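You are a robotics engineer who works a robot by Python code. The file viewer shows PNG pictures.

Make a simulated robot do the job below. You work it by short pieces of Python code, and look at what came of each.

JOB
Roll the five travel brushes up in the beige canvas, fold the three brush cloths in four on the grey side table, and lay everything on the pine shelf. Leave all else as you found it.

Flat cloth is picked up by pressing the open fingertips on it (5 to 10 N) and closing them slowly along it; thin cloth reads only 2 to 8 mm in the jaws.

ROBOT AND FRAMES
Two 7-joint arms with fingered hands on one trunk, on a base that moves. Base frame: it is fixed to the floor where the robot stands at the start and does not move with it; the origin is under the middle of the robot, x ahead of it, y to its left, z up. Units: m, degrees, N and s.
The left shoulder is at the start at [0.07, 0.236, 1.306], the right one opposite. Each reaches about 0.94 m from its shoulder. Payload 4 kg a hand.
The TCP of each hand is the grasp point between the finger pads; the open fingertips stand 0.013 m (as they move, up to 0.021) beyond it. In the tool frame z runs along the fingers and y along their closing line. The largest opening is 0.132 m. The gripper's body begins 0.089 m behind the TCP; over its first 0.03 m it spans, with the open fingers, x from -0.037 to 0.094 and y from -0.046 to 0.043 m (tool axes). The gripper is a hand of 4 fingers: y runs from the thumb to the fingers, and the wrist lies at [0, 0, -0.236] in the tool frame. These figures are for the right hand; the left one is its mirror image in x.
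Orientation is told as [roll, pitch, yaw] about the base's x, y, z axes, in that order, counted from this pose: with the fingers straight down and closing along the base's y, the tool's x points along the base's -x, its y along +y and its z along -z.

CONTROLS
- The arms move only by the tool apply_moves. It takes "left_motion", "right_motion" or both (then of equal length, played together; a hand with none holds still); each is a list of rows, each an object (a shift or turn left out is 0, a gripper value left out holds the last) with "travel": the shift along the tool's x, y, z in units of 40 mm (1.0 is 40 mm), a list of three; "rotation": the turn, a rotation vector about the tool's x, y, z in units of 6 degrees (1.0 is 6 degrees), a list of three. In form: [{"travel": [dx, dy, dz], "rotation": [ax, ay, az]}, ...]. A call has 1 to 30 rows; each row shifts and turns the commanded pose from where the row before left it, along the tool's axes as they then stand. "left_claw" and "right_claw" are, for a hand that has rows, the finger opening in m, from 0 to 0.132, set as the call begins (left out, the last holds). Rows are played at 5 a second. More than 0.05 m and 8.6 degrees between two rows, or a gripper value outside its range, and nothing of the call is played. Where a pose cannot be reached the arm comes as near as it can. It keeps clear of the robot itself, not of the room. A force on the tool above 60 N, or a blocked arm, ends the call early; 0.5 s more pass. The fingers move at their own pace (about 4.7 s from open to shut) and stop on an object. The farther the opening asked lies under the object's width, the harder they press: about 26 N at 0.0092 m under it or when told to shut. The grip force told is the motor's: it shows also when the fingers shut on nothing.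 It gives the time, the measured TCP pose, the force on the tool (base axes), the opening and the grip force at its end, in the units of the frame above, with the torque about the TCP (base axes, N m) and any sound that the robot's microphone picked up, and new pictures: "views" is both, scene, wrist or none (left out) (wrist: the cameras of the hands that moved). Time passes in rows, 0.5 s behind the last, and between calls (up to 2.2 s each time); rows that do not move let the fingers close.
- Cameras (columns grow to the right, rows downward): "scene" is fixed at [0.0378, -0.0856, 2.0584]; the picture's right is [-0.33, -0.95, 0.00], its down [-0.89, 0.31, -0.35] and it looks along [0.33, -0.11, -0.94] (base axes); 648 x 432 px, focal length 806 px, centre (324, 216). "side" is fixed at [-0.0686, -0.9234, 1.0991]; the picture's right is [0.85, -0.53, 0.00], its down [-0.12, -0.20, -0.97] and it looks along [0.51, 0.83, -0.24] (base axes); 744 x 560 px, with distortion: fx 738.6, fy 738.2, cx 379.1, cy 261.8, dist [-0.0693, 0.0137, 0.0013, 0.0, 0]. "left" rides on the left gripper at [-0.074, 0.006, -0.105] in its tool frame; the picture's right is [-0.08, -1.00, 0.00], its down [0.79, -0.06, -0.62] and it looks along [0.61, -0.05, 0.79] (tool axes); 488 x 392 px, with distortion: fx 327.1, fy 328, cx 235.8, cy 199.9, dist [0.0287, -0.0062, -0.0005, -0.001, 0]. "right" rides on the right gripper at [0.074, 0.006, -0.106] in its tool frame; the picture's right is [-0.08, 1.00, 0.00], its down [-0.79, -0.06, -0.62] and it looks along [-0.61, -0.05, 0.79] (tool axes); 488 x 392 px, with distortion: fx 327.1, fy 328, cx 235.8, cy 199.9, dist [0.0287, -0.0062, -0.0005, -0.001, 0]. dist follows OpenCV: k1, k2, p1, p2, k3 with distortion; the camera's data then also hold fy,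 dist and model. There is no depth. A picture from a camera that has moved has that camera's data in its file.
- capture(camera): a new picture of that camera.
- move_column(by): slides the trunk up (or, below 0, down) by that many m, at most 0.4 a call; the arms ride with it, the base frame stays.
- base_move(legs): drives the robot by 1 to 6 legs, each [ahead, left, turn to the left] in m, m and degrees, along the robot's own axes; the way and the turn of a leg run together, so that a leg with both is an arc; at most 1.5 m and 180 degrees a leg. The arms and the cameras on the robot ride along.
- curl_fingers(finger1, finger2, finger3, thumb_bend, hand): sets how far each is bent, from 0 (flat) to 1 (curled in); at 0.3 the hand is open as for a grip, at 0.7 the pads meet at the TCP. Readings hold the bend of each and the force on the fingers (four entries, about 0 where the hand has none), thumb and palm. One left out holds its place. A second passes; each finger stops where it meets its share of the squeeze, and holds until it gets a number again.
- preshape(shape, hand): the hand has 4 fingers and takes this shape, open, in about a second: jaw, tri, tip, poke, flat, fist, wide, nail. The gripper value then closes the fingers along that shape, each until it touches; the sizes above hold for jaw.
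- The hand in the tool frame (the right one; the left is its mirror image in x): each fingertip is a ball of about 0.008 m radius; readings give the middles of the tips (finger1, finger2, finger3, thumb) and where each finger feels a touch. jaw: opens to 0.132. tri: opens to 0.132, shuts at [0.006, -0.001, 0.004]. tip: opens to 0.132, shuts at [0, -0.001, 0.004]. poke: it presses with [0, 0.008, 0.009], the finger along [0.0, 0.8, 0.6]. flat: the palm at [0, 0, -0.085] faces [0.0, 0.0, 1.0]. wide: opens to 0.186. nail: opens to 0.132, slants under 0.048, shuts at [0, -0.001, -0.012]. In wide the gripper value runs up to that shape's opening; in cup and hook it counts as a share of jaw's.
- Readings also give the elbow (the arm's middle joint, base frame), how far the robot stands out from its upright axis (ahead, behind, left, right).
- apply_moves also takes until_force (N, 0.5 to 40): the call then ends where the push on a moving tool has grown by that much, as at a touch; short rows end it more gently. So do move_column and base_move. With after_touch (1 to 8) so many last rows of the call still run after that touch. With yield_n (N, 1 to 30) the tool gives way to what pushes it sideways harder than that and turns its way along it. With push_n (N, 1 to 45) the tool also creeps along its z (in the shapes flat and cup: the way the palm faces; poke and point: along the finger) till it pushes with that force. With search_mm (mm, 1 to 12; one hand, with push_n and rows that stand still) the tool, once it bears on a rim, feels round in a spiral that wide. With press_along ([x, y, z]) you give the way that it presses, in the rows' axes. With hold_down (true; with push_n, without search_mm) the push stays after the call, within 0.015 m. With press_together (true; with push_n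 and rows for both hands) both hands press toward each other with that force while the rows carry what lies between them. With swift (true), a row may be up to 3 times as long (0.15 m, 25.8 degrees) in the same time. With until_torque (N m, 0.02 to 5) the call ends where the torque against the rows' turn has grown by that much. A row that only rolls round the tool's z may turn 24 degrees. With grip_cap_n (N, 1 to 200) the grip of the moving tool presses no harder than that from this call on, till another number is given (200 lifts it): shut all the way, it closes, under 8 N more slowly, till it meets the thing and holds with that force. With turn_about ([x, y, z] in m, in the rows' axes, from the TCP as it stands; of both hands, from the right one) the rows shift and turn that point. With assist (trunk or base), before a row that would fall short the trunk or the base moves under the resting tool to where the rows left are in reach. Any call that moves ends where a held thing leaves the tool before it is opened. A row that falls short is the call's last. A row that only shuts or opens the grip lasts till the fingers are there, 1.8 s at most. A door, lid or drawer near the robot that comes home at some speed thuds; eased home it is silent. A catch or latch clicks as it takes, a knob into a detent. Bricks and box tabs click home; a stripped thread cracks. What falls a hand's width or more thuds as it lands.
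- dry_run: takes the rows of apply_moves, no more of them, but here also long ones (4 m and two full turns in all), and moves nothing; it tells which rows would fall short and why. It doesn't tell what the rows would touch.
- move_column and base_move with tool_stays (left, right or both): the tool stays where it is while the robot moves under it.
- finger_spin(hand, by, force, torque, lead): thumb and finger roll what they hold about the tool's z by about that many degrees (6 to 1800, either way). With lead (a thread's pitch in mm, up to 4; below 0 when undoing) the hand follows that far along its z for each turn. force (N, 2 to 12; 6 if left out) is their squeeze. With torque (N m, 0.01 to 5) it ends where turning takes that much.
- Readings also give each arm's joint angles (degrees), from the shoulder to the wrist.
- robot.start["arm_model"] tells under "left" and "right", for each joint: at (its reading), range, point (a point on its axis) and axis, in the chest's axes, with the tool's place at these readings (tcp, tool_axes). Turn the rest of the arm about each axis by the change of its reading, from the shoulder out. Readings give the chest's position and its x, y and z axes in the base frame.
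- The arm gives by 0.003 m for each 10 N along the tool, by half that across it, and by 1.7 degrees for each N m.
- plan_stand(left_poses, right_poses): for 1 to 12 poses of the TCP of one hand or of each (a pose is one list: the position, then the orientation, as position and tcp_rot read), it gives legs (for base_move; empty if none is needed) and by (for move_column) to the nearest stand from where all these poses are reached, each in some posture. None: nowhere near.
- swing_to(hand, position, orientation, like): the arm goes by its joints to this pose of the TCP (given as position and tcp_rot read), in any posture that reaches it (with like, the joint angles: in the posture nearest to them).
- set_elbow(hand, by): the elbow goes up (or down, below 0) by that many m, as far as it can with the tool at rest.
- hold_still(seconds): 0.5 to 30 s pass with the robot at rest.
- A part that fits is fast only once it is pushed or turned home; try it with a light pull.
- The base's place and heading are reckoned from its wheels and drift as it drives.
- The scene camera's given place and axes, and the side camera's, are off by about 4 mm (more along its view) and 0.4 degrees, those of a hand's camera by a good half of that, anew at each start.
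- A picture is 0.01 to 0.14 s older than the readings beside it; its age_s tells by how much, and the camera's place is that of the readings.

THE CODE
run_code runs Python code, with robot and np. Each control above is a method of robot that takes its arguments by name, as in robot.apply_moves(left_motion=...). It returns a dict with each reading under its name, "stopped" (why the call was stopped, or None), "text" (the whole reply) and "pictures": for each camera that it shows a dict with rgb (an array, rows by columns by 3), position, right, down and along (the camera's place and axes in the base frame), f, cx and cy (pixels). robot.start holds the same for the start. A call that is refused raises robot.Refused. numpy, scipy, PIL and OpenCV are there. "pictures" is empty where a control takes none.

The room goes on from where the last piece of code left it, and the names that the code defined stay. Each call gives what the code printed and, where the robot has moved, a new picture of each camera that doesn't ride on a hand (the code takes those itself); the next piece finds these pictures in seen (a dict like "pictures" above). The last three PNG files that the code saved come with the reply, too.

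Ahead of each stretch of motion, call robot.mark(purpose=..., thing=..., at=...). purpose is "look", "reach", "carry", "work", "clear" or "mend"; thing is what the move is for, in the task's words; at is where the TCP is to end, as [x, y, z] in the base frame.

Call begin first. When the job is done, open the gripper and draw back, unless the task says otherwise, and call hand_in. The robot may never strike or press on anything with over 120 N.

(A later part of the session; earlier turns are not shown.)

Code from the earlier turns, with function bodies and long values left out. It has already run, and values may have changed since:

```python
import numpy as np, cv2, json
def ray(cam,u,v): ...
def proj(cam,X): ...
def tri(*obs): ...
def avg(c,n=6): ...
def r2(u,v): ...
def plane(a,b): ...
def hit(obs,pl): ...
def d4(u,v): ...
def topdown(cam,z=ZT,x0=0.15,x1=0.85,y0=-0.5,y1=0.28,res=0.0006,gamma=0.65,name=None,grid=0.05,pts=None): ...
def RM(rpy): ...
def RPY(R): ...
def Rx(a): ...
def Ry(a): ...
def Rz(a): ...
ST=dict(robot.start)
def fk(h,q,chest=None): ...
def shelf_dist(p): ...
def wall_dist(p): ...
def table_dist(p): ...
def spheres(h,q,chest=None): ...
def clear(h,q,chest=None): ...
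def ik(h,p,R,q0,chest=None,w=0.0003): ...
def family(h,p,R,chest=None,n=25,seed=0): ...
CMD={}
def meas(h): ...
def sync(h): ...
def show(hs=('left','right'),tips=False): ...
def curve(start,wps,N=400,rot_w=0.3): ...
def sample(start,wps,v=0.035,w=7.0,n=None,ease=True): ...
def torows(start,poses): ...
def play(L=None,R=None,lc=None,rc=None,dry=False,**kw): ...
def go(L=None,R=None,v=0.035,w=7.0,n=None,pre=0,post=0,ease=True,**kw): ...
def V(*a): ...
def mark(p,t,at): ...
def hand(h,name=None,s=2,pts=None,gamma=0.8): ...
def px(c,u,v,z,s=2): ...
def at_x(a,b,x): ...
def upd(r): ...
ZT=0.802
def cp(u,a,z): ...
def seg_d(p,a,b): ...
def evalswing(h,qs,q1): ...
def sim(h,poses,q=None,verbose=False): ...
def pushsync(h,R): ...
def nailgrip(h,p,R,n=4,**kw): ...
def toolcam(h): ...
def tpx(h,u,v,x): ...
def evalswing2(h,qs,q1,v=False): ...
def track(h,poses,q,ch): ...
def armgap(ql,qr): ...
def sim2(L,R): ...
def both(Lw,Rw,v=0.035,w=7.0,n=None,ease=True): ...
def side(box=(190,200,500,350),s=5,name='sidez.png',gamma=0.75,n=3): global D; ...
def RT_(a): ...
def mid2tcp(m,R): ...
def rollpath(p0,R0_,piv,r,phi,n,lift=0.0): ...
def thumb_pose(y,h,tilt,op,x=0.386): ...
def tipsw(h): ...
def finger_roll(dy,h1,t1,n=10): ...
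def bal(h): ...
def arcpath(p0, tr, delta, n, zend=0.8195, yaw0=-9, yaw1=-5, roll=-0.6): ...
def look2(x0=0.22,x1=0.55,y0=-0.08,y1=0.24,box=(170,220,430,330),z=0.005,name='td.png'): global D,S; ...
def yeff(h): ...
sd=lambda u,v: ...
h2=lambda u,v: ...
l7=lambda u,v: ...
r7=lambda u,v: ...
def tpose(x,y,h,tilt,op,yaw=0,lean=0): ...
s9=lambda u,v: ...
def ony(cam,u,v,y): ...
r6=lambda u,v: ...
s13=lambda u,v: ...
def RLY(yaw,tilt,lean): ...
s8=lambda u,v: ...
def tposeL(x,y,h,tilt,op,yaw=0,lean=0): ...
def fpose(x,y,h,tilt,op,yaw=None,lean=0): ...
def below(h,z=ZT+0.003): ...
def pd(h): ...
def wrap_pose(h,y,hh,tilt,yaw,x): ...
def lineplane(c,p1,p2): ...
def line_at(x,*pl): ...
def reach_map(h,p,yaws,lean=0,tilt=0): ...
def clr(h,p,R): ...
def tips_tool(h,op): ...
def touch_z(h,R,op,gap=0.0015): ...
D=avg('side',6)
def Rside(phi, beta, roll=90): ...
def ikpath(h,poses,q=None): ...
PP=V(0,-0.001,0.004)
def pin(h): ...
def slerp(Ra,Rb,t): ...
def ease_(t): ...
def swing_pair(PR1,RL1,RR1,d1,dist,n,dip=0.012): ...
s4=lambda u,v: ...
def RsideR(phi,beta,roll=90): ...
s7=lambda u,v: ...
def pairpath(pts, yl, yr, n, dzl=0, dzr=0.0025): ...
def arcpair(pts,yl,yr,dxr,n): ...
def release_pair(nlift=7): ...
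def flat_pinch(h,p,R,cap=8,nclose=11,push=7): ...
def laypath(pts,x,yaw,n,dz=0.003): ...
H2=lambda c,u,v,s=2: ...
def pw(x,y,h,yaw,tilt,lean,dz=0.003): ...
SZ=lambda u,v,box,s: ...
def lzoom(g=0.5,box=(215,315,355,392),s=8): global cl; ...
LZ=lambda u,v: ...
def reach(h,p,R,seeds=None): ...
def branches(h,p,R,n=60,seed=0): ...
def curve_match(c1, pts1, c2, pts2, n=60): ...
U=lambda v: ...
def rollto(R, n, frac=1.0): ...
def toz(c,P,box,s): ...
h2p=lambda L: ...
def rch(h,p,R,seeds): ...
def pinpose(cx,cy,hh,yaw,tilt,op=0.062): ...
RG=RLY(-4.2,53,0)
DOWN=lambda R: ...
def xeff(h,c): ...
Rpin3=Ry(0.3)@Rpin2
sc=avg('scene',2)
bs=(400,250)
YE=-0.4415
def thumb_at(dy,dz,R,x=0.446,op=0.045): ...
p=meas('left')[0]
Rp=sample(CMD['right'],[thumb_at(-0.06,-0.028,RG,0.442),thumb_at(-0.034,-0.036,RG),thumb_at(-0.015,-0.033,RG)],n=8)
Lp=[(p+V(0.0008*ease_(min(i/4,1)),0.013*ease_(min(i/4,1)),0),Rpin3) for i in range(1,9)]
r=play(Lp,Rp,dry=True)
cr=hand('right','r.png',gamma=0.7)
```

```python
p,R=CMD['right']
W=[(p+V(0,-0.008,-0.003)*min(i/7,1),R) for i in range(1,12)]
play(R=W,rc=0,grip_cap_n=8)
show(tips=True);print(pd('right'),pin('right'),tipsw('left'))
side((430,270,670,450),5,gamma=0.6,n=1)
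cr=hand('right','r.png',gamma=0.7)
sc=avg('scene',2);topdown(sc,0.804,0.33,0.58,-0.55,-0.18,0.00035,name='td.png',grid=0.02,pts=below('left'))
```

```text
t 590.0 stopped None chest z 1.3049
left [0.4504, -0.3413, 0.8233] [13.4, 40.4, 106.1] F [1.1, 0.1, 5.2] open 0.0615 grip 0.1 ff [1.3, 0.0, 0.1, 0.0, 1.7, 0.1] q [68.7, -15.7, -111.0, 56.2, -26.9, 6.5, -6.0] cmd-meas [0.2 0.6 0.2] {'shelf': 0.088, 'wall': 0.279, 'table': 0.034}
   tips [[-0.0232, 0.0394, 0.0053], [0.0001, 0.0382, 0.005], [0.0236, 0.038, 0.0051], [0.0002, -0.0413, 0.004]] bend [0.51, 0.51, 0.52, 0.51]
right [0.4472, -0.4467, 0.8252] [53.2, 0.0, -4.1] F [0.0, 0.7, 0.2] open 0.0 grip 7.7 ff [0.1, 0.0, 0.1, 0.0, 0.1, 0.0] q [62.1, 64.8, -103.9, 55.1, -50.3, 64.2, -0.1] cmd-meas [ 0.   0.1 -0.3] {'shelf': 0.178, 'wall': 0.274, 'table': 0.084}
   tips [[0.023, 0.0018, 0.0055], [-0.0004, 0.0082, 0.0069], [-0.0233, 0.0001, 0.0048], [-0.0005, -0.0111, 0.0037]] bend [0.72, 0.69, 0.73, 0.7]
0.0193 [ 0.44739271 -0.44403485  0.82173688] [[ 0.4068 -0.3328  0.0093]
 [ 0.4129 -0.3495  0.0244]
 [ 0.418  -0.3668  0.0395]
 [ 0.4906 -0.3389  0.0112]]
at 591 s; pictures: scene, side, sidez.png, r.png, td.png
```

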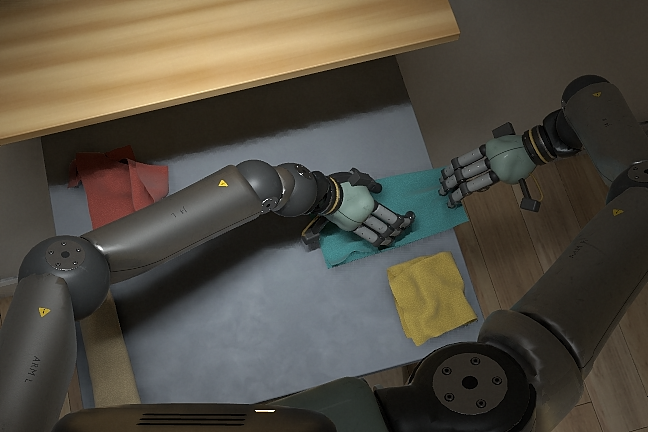

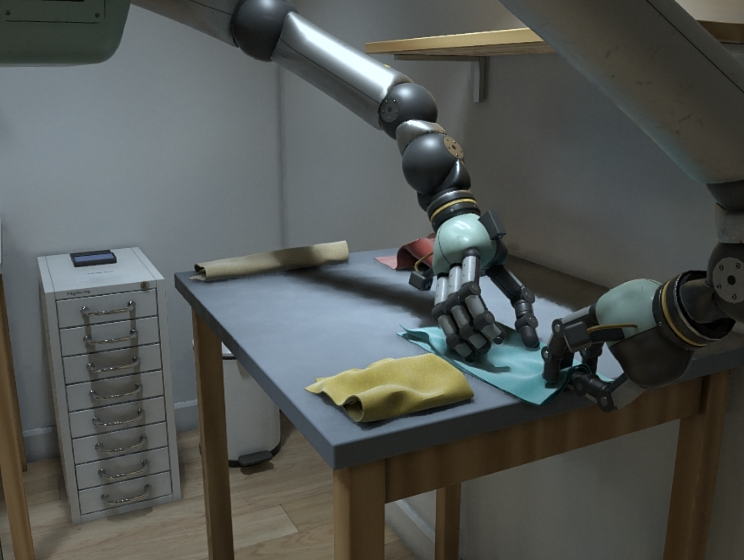

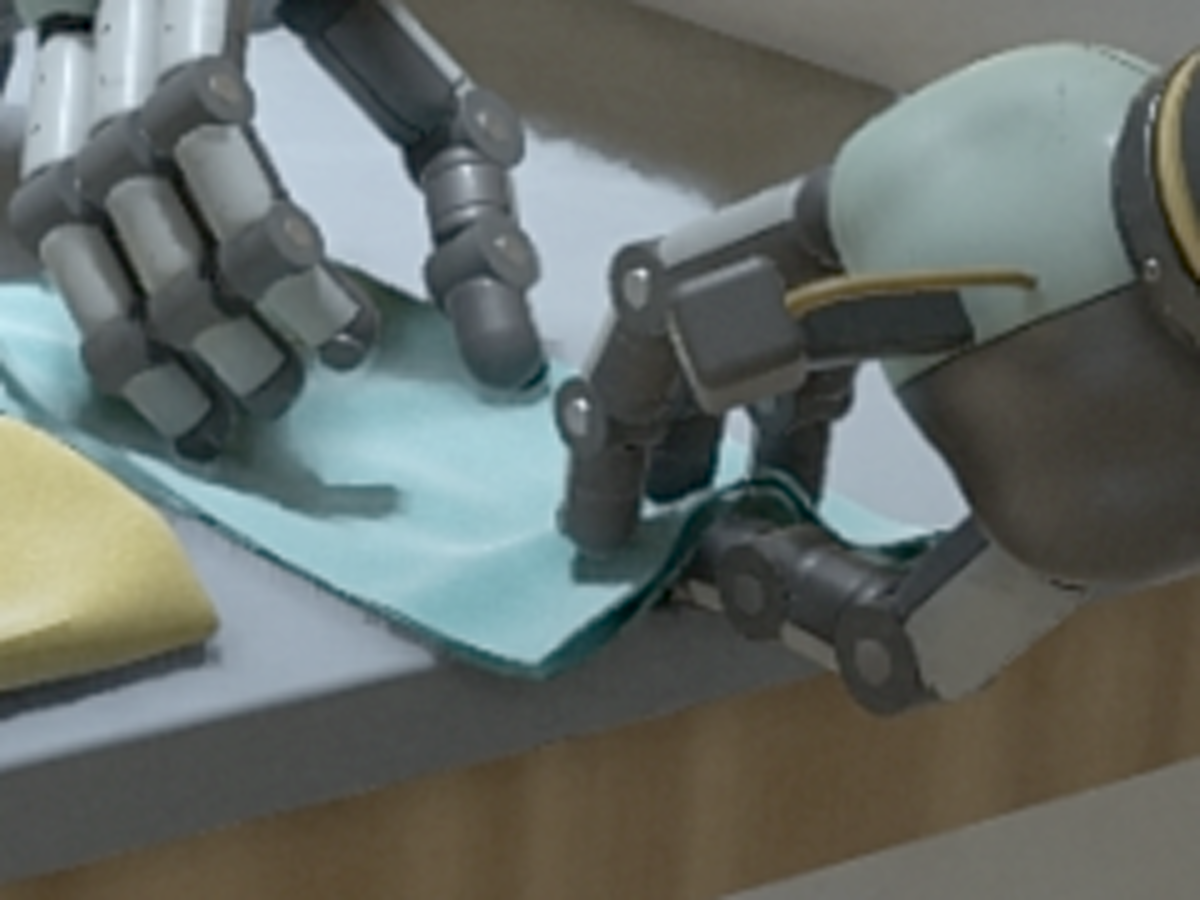

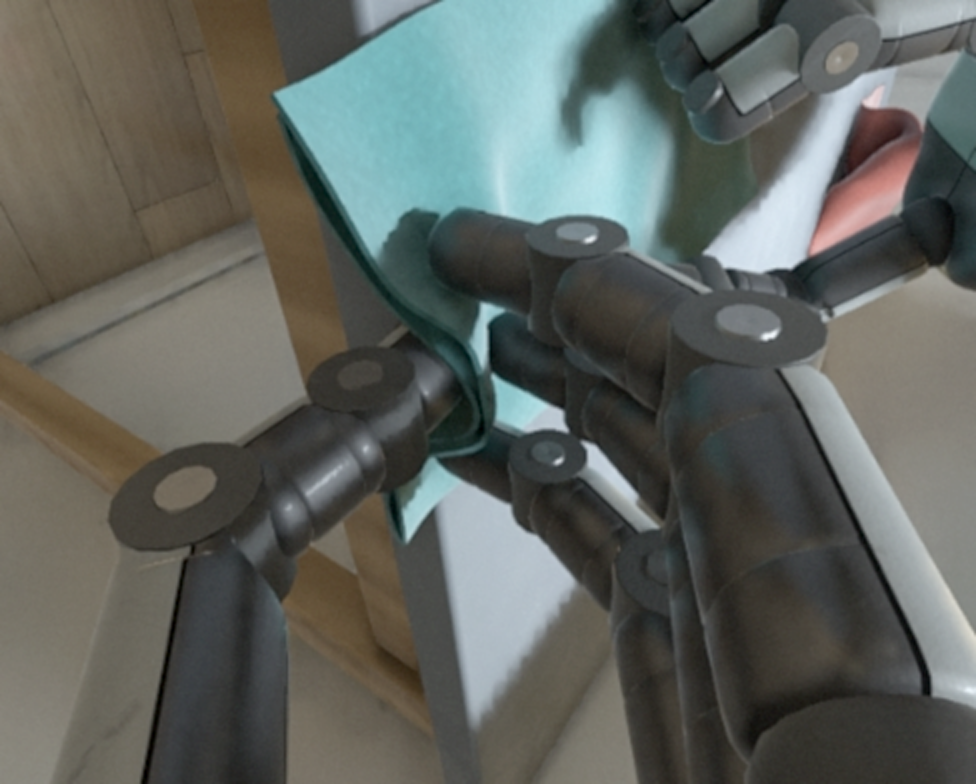

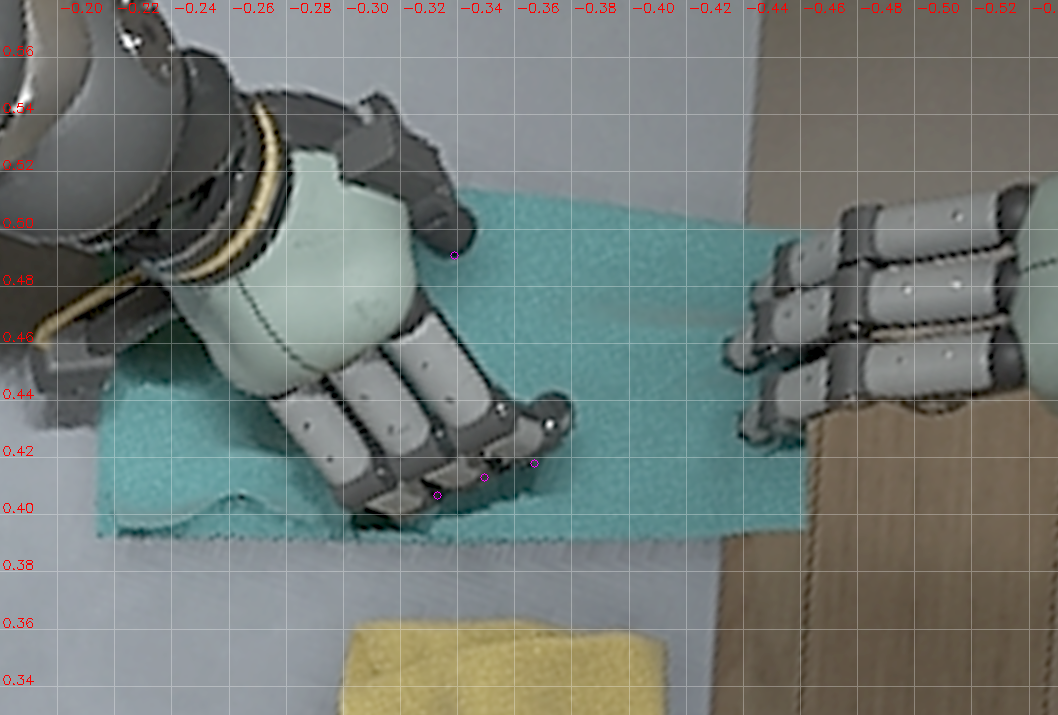

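```python
YS=-1.3
def fw(x,y,h,tilt,RG0=None,t0=53):
    R=Rz(YS)@Rx(tilt-t0)@Rz(-YS)@(RG if RG0 is None else RG0);return (V(x,y,ZT+h)-R@PP,R)
R1=sample(CMD['right'],[fw(0.4476,-0.433,0.047,50),fw(0.448,-0.415,0.069,44)],n=4,ease=False)
R2=sample(R1[-1],[fw(0.4485,-0.385,0.090,28),fw(0.4495,-0.345,0.100,8),fw(0.4505,-0.305,0.094,-12),fw(0.4512,-0.273,0.073,-26),fw(0.4516,-0.254,0.049,-33)],n=14,ease=False)
p=CMD['left'][0];Rl=CMD['left'][1]
RLp=RLY(70,-12,12)
L2=sample(CMD['left'],[(p+V(0,0.012,0.016),Rl),(V(0.445,-0.24,0.89),Rl),(V(0.44,-0.06,0.93),slerp(Rl,RLp,0.6)),(V(0.44,0.05,0.93),RLp)],n=14)
R2h=[R1[-1]]*1+R2
L2h=L2+[L2[-1]]
sim2([CMD['left']]*4+L2h,R1+R2h)
r=play([CMD['left']]*4+L2h,R1+R2h,dry=True)
ql=np.array(ST['left_joint angles']);qr=np.array(ST['right_joint angles'])
for a,b in zip([CMD['left']]*4+L2h,R1+R2h):
    ql,_=ik('left',*a,ql);qr,_=ik('right',*b,qr);print(a[0].round(3),b[0].round(3),armgap(ql,qr),qr.round(0),clear('right',qr)['shelf'])
```

```text
gap 0.071 shelf 0.053 table 0.034 err 0.0 [ 105.   14. -123.  127.  -61.  -29.   -2.] [  93.   12. -132.  100.  -82.   -7.   91.]
every row is in reach
left fingertips at the last pose, as now bent (base frame): [[0.415, 0.085, 0.908], [0.407, 0.064, 0.906], [0.4, 0.042, 0.905], [0.475, 0.037, 0.94]]
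right fingertips at the last pose, as now bent (base frame): [[0.429, -0.252, 0.849], [0.452, -0.247, 0.843], [0.474, -0.256, 0.853], [0.451, -0.261, 0.855]]
[ 0.451 -0.341  0.824] [ 0.447 -0.442  0.839] 0.165 [  64.   67. -102.   60.  -52.   60.    1.] 0.17
[ 0.451 -0.341  0.824] [ 0.447 -0.435  0.852] 0.157 [  65.   70. -100.   65.  -53.   56.    4.] 0.159
[ 0.451 -0.341  0.824] [ 0.448 -0.427  0.864] 0.147 [ 66.  73. -98.  72. -53.  49.   7.] 0.146
[ 0.451 -0.341  0.824] [ 0.448 -0.417  0.875] 0.135 [ 68.  75. -97.  79. -53.  43.  11.] 0.133
[ 0.451 -0.332  0.836] [ 0.448 -0.417  0.875] 0.142 [ 68.  75. -97.  79. -53.  43.  11.] 0.133
[ 0.45  -0.31   0.855] [ 0.448 -0.407  0.884] 0.145 [ 70.  78. -95.  86. -55.  35.  15.] 0.114
[ 0.448 -0.281  0.872] [ 0.448 -0.396  0.891] 0.154 [ 72.  79. -94.  93. -57.  27.  19.] 0.093
[ 0.446 -0.25   0.886] [ 0.448 -0.385  0.896] 0.164 [ 74.  79. -94.  98. -59.  19.  24.] 0.073
[ 0.444 -0.218  0.897] [ 0.449 -0.374  0.9  ] 0.17 [ 76.  77. -93. 103. -62.  12.  29.] 0.058
[ 0.443 -0.185  0.908] [ 0.449 -0.362  0.904] 0.173 [ 77.  75. -93. 107. -66.   5.  34.] 0.054
[ 0.442 -0.153  0.917] [ 0.449 -0.351  0.906] 0.177 [ 79.  72. -93. 110. -69.  -1.  40.] 0.055
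[ 0.441 -0.12   0.924] [ 0.45  -0.339  0.906] 0.182 [ 80.  68. -94. 112. -74.  -6.  46.] 0.055
[ 0.44  -0.086  0.929] [ 0.45  -0.328  0.905] 0.187 [ 81.  63. -95. 113. -78. -11.  52.] 0.055
[ 0.44  -0.053  0.93 ] [ 0.45  -0.317  0.903] 0.188 [ 83.  57. -99. 114. -82. -14.  60.] 0.054
[ 0.44  -0.021  0.93 ] [ 0.45  -0.305  0.9  ] 0.185 [  90.   50. -109.  114.  -82.  -14.   68.] 0.053
[0.44 0.01 0.93] [ 0.451 -0.293  0.895] 0.176 [  94.   41. -117.  113.  -82.  -14.   75.] 0.053
[0.44  0.036 0.93 ] [ 0.451 -0.28   0.887] 0.152 [  96.   32. -122.  110.  -82.  -12.   82.] 0.053
[0.44 0.05 0.93] [ 0.451 -0.266  0.874] 0.119 [  95.   22. -127.  106.  -82.  -10.   87.] 0.057
[0.44 0.05 0.93] [ 0.452 -0.251  0.854] 0.071 [  93.   12. -132.  100.  -82.   -7.   91.] 0.066
at 591 s; pictures: scene, side
```

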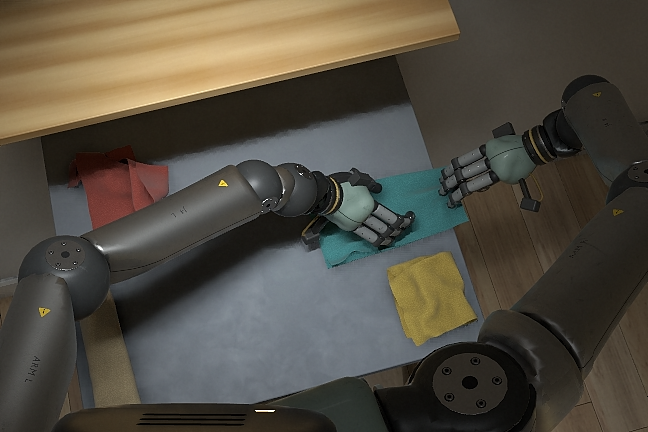

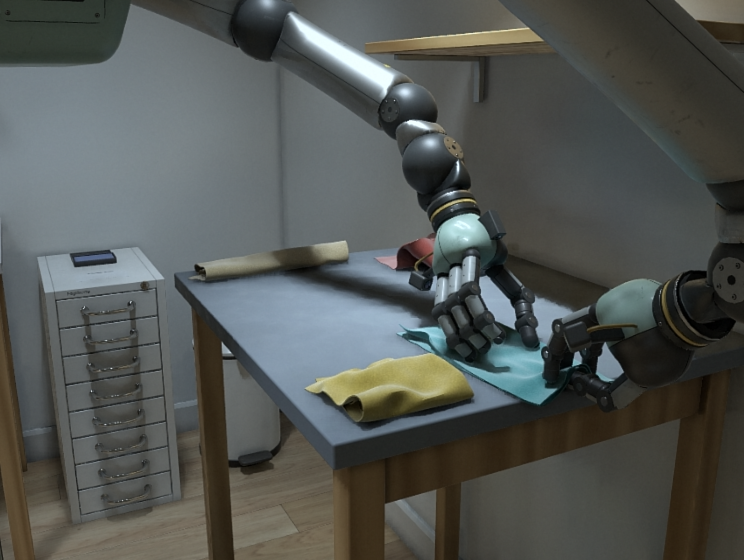

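```python
mark('work','teal brush cloth: second fold',list(R2[-1][0]))
play(R=R1)
show()
side((430,230,670,430),5,gamma=0.6,n=1)
cr=hand('right','r.png',gamma=0.7)
RLp=RLY(165,0,20)
L2=sample(CMD['left'],[(p+V(0,0.012,0.016),Rl),(V(0.445,-0.24,0.89),Rl),(V(0.445,-0.06,0.93),slerp(Rl,RLp,0.55)),(V(0.46,0.085,0.93),RLp)],n=15)
sim2(L2,R2h)
r=play(L2,R2h,dry=True)
```

```text
t 591.9 stopped None chest z 1.3049
left [0.4504, -0.3411, 0.8233] [13.5, 40.3, 106.2] F [1.0, 1.3, 5.0] open 0.0618 grip 0.1 ff [1.5, 0.1, 0.1, 0.1, 1.6, 0.0] q [68.7, -15.8, -111.0, 56.1, -26.9, 6.5, -6.0] cmd-meas [0.2 0.4 0.2] {'shelf': 0.088, 'wall': 0.28, 'table': 0.035}
right [0.4478, -0.4168, 0.8748] [44.1, -0.5, -4.2] F [0.9, -0.3, -0.1] open 0.0 grip 7.5 ff [0.0, 0.1, 0.1, 0.1, 0.0, 0.0] q [66.7, 76.3, -94.9, 79.8, -53.8, 42.7, 10.7] cmd-meas [ 0.  -0.3 -0.2] {'shelf': 0.134, 'wall': 0.277, 'table': 0.116}
gap 0.081 shelf 0.053 table 0.047 err 0.0 [  93.   24. -109.  122.  -76.  -27.   83.] [  93.   12. -132.  100.  -82.   -7.   91.]
every row is in reach
left fingertips at the last pose, as now bent (base frame): [[0.43, 0.054, 0.91], [0.451, 0.049, 0.918], [0.472, 0.044, 0.926], [0.469, 0.126, 0.927]]
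right fingertips at the last pose, as now bent (base frame): [[0.429, -0.252, 0.849], [0.452, -0.247, 0.843], [0.474, -0.257, 0.854], [0.451, -0.261, 0.855]]
at 592 s; pictures: scene, side, sidez.png, r.png
```

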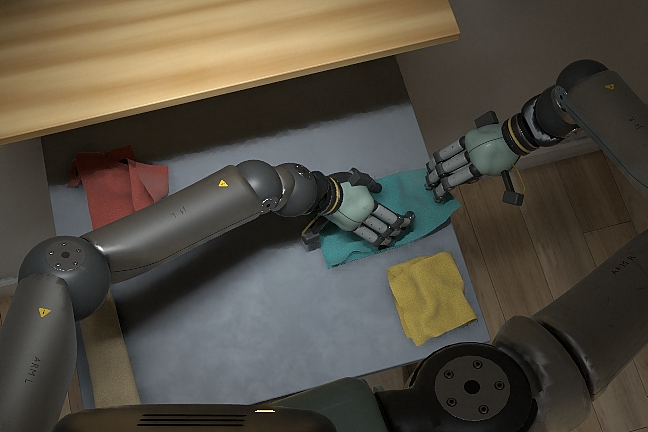

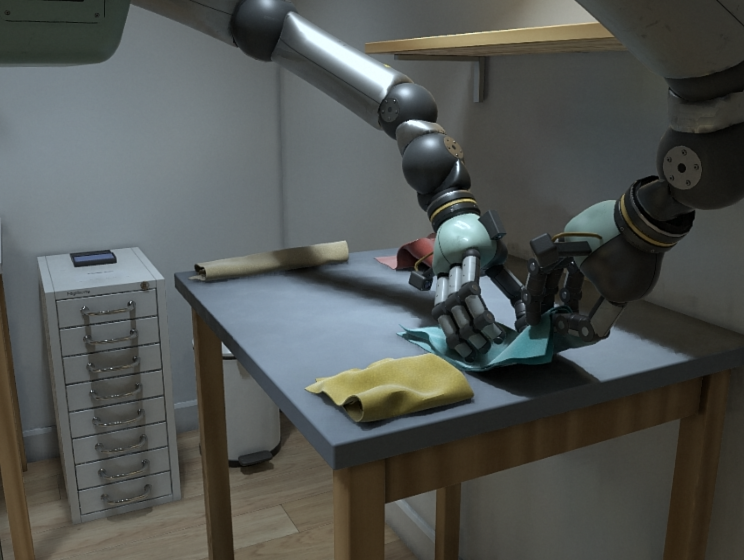

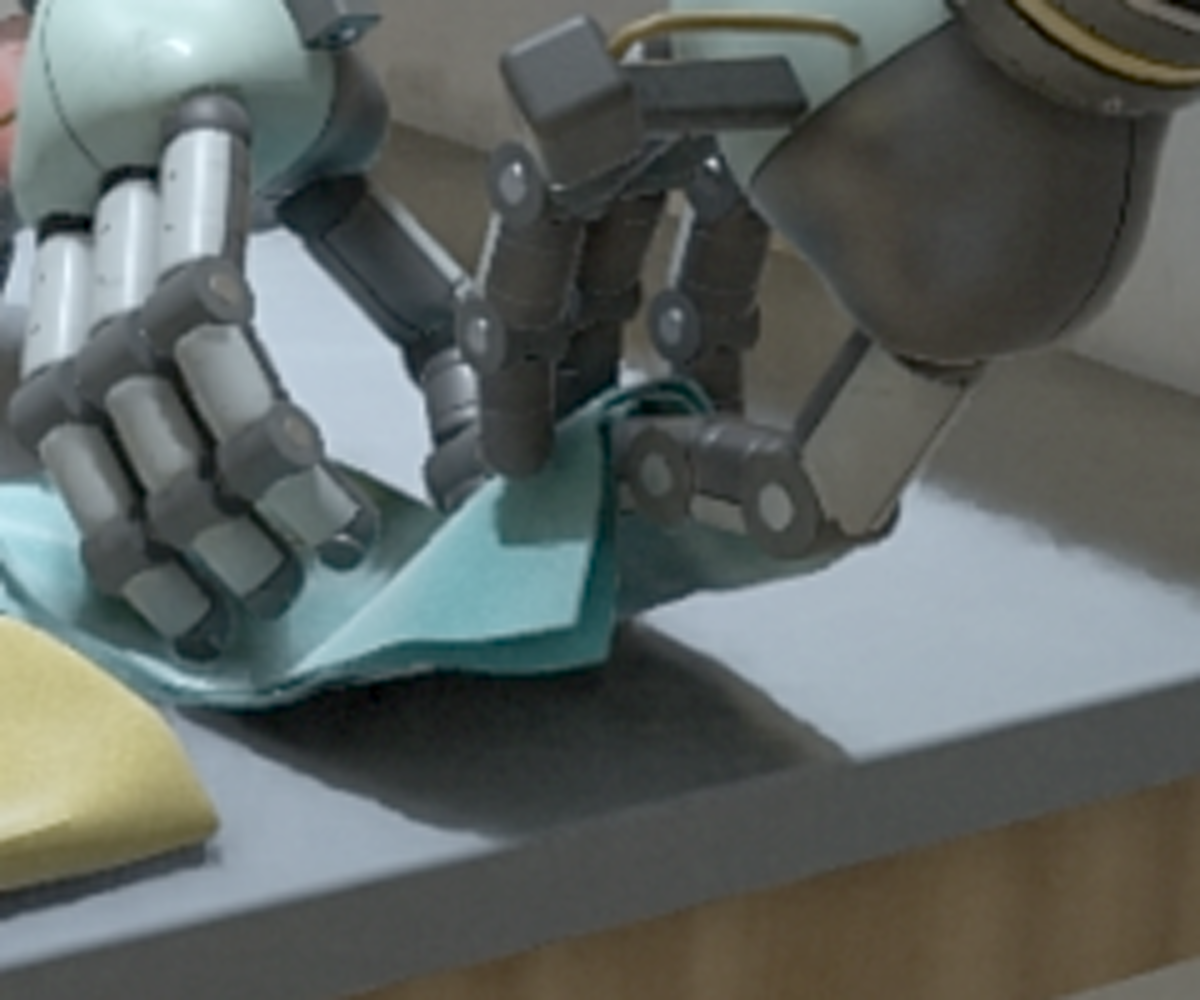

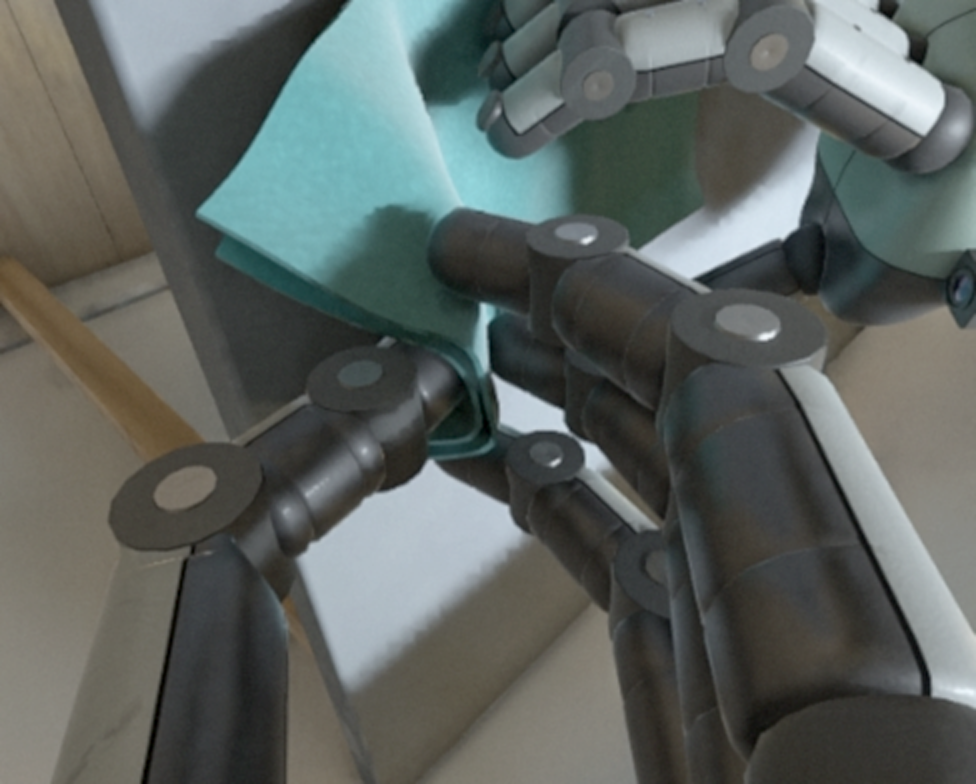

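```python
play(L2[:11],R2h[:11])
show()
side((380,230,620,430),5,gamma=0.6,n=1)
cr=hand('right','r.png',gamma=0.7)
```

```text
t 594.9 stopped None chest z 1.3047
left [0.445, -0.0192, 0.9276] [3.0, 24.2, 145.6] F [-1.3, 0.7, -0.5] open 0.0615 grip 0.1 ff [0.0, 0.0, 0.0, 0.0, 0.1, 0.0] q [88.2, 22.3, -105.4, 121.3, -61.7, -29.6, 57.7] cmd-meas [ 1.6 -0.6  2.4] {'shelf': 0.145, 'wall': 0.345, 'table': 0.174}
right [0.4507, -0.3056, 0.9004] [-10.8, -2.7, -2.4] F [0.3, 0.1, -0.1] open 0.0 grip 8.0 ff [0.1, 0.0, 0.1, 0.0, 0.1, 0.0] q [88.7, 50.6, -106.5, 114.9, -83.4, -15.1, 67.8] cmd-meas [-0.3  0.2 -0.2] {'shelf': 0.057, 'wall': 0.281, 'table': 0.161}
at 595 s; pictures: scene, side, sidez.png, r.png
```

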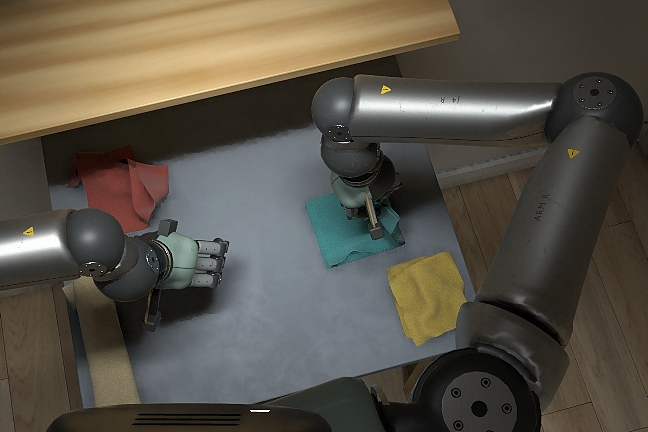

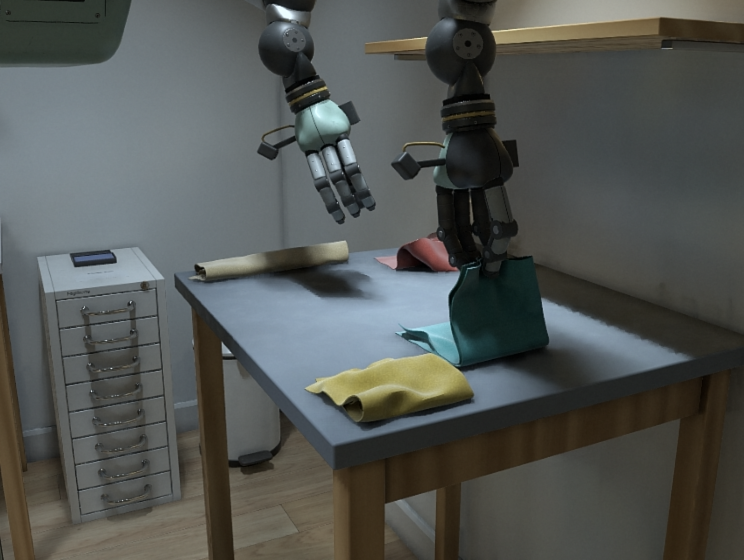

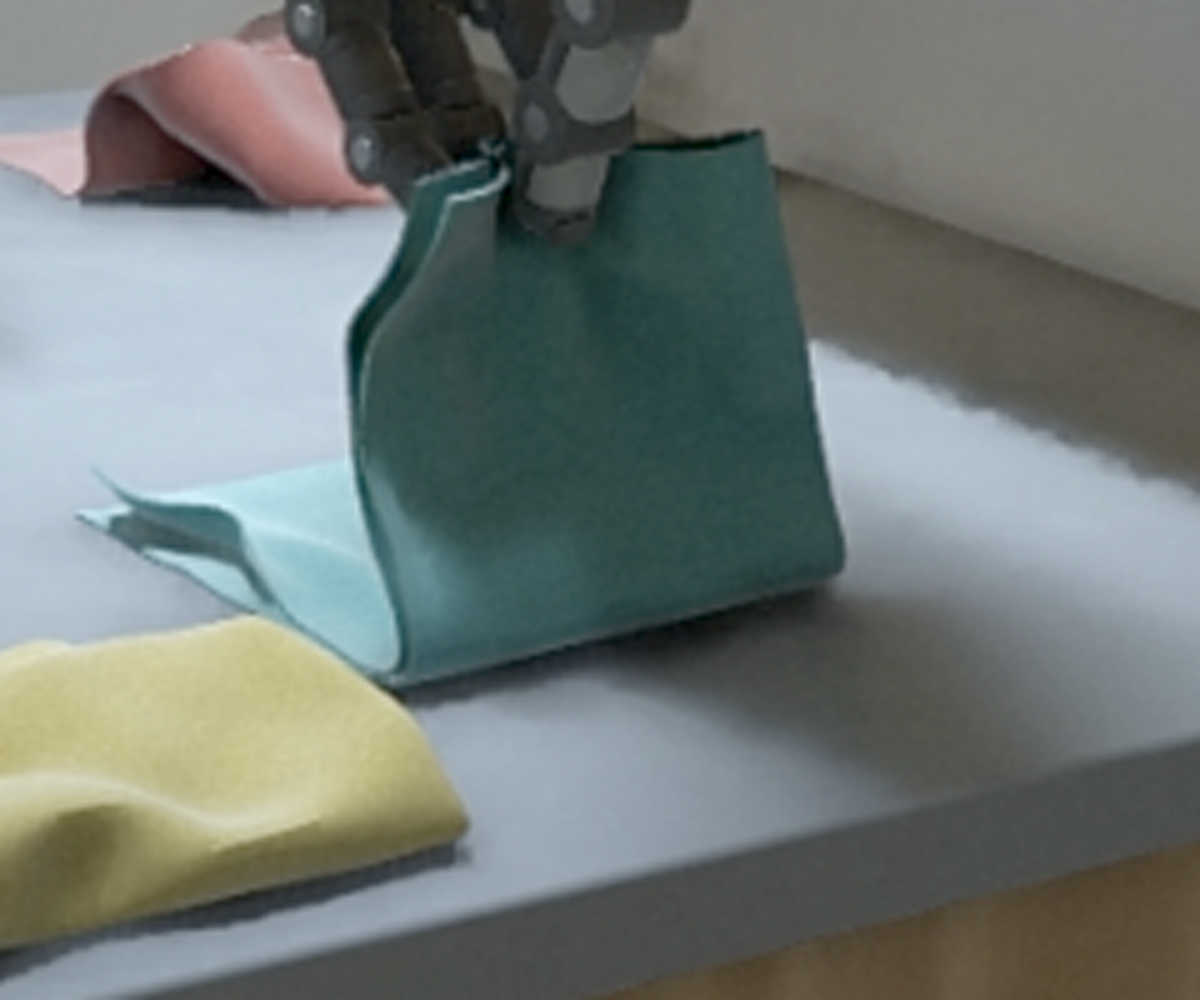

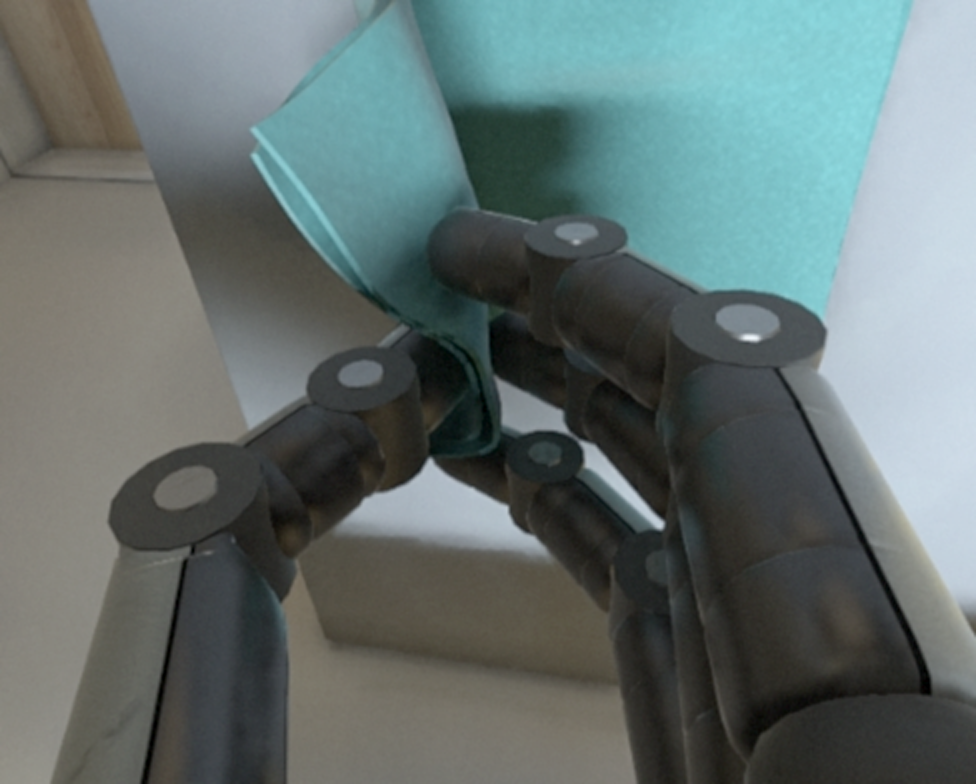

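```python
play(L2[11:],R2h[11:])
show()
side((370,260,590,410),6,gamma=0.6,n=1)
cr=hand('right','r.png',gamma=0.7)
topdown(cr,0.804,0.36,0.54,-0.38,-0.18,0.0002,name='td.png',grid=0.02,pts=[pin('right')])
print(pin('right'))
```

```text
t 597.0 stopped None chest z 1.3068
left [0.4583, 0.0871, 0.926] [-5.2, 19.4, 164.4] F [-0.6, 0.5, -0.9] open 0.0615 grip 0.1 ff [0.2, 0.1, 0.0, 0.0, 0.0, 0.1] q [97.6, 22.0, -115.3, 123.9, -70.8, -26.3, 85.3] cmd-meas [ 1.7 -2.1  4. ] {'shelf': 0.141, 'wall': 0.342, 'table': 0.18}
right [0.4516, -0.2492, 0.8541] [-32.9, -3.0, -1.5] F [0.2, -0.1, -0.5] open 0.0 grip 8.2 ff [0.1, 0.1, 0.0, 0.0, 0.1, 0.0] q [93.1, 12.7, -131.6, 101.0, -82.2, -7.8, 91.7] cmd-meas [-0.1 -1.8 -0.3] {'shelf': 0.068, 'wall': 0.292, 'table': 0.098}
[ 0.4516 -0.254   0.851 ]
at 597 s; pictures: scene, side, sidez.png, r.png, td.png
```

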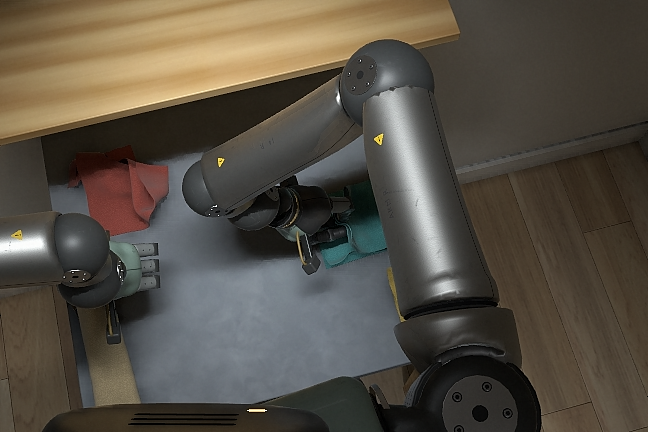

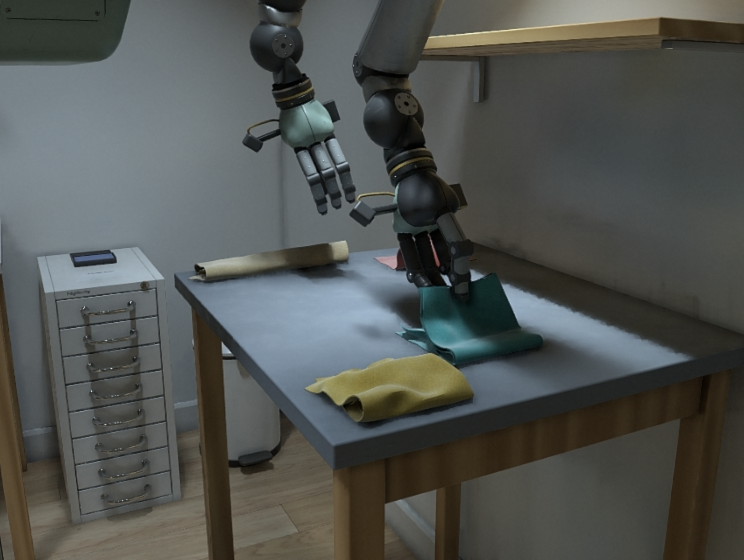

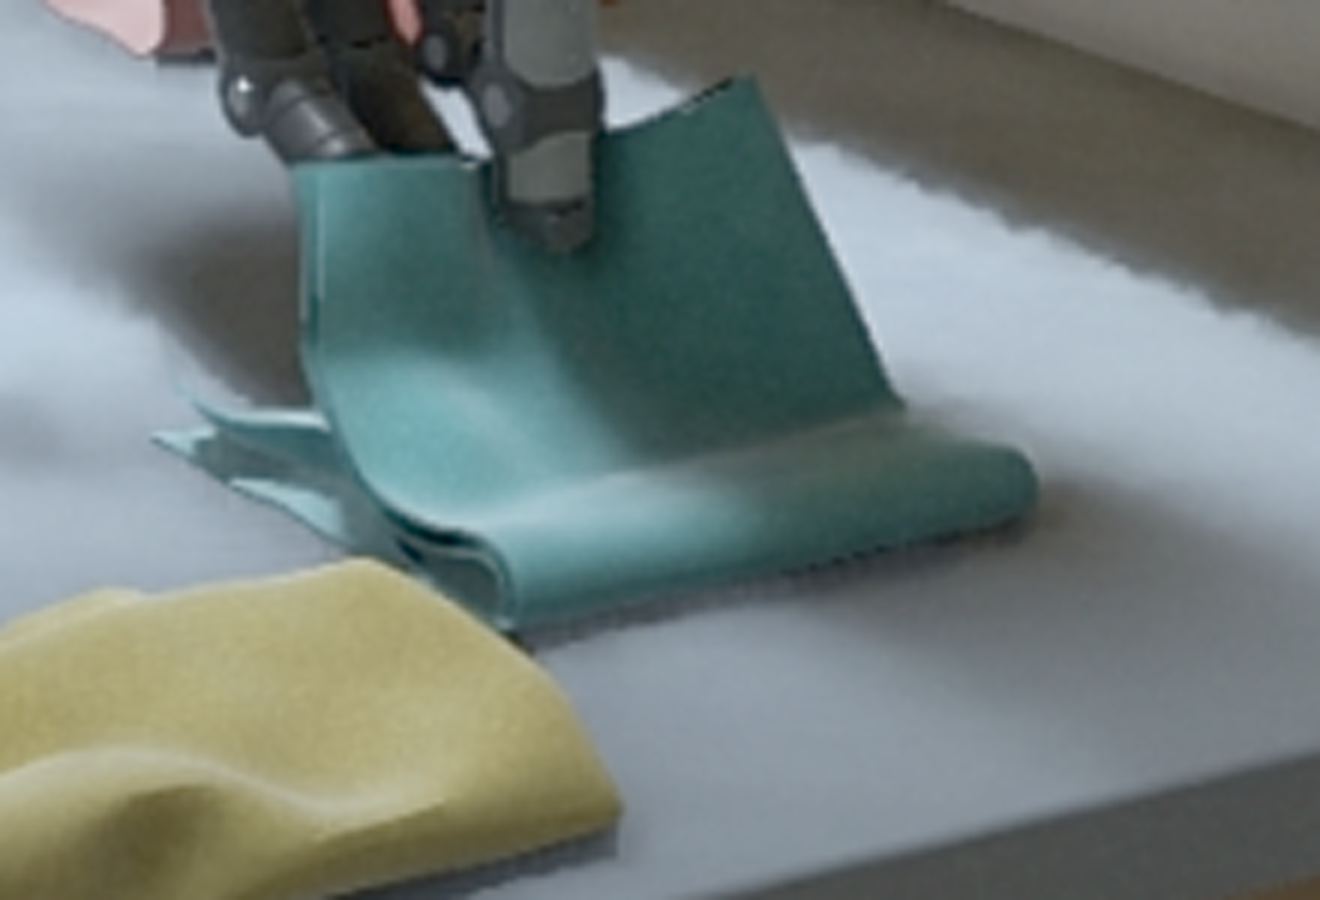

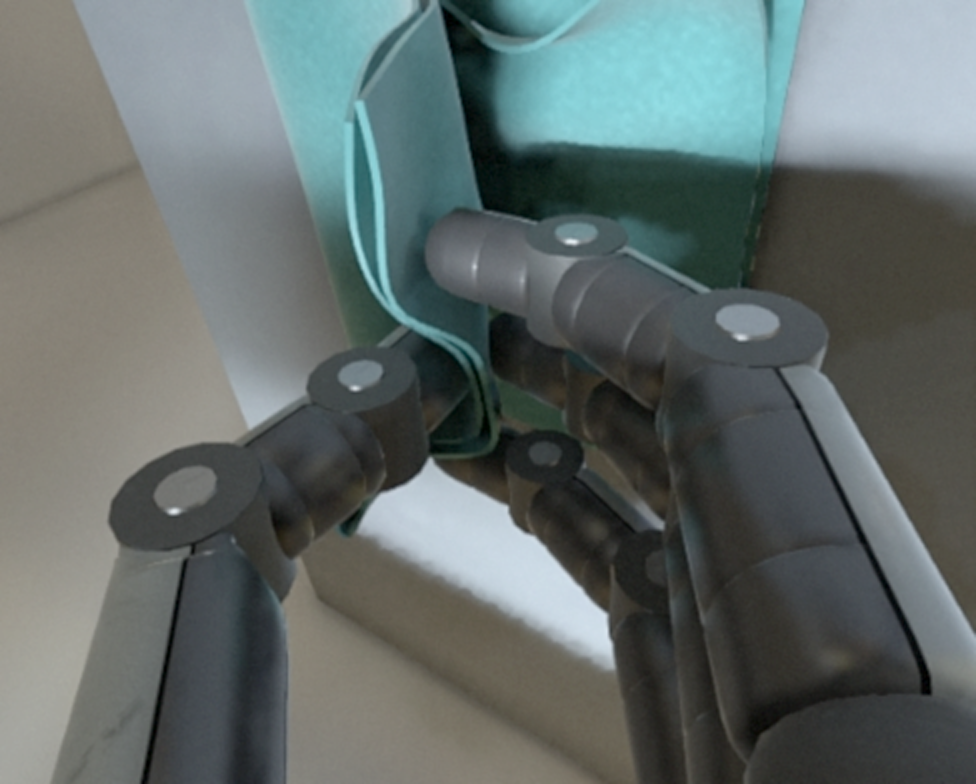

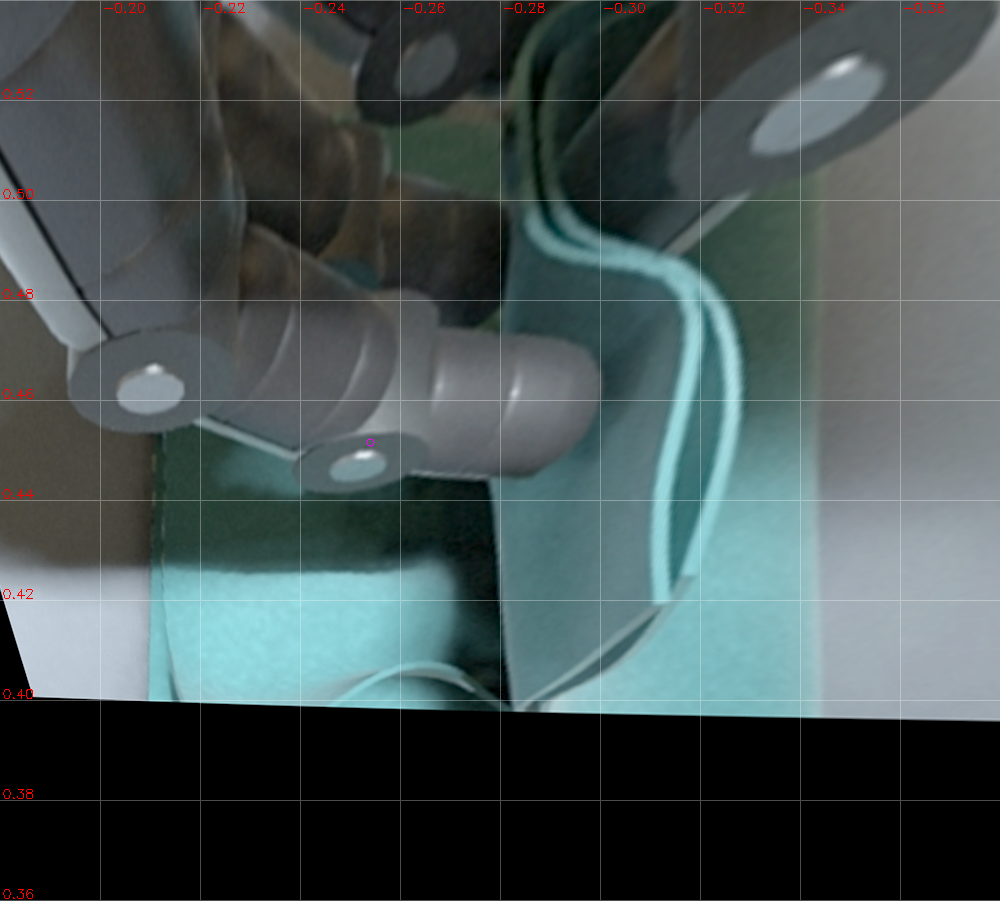

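```python
W=sample(CMD['right'],[fw(0.4518,-0.245,0.036,-35),fw(0.452,-0.2385,0.024,-36)],n=3,ease=False)
p,R=W[-1]
W2=[(p+V(0,dy,dz),R) for dy,dz in ((0.0,0.001),(0.001,0.003),(0.004,0.005),(0.010,0.007),(0.018,0.010),(0.028,0.013))]
r=play(R=W+W2,dry=True)
if 'every row is in reach' in r['text']:
    play(R=W)
    print(ST['right_force'])
    side((370,260,590,410),6,gamma=0.6,n=1,name='s1.png')
    mark('clear','teal brush cloth',list(W2[-1][0]))
    play(R=W2,rc=0.028)
    show(['right'])
    side((370,260,590,410),6,gamma=0.6,n=1)
    cr=hand('right','r.png',gamma=0.7)
```

```text
every row is in reach
right fingertips at the last pose, as now bent (base frame): [[0.429, -0.208, 0.837], [0.453, -0.204, 0.831], [0.475, -0.213, 0.842], [0.452, -0.217, 0.844]]
[0.1, -0.2, -0.3]
t 600.5 stopped None chest z 1.3046
right [0.4517, -0.2067, 0.8421] [-35.8, -3.0, -1.3] F [0.1, 0.1, -0.1] open 0.0288 grip 0.1 ff [0.0, 0.1, 0.0, 0.1, 0.0, 0.1] q [94.5, -0.8, -138.4, 95.3, -77.3, 1.1, 96.1] cmd-meas [ 0.2 -0.6 -0.5] {'shelf': 0.081, 'wall': 0.296, 'table': 0.083}
at 600 s; pictures: scene, side, s1.png, sidez.png, r.png
```

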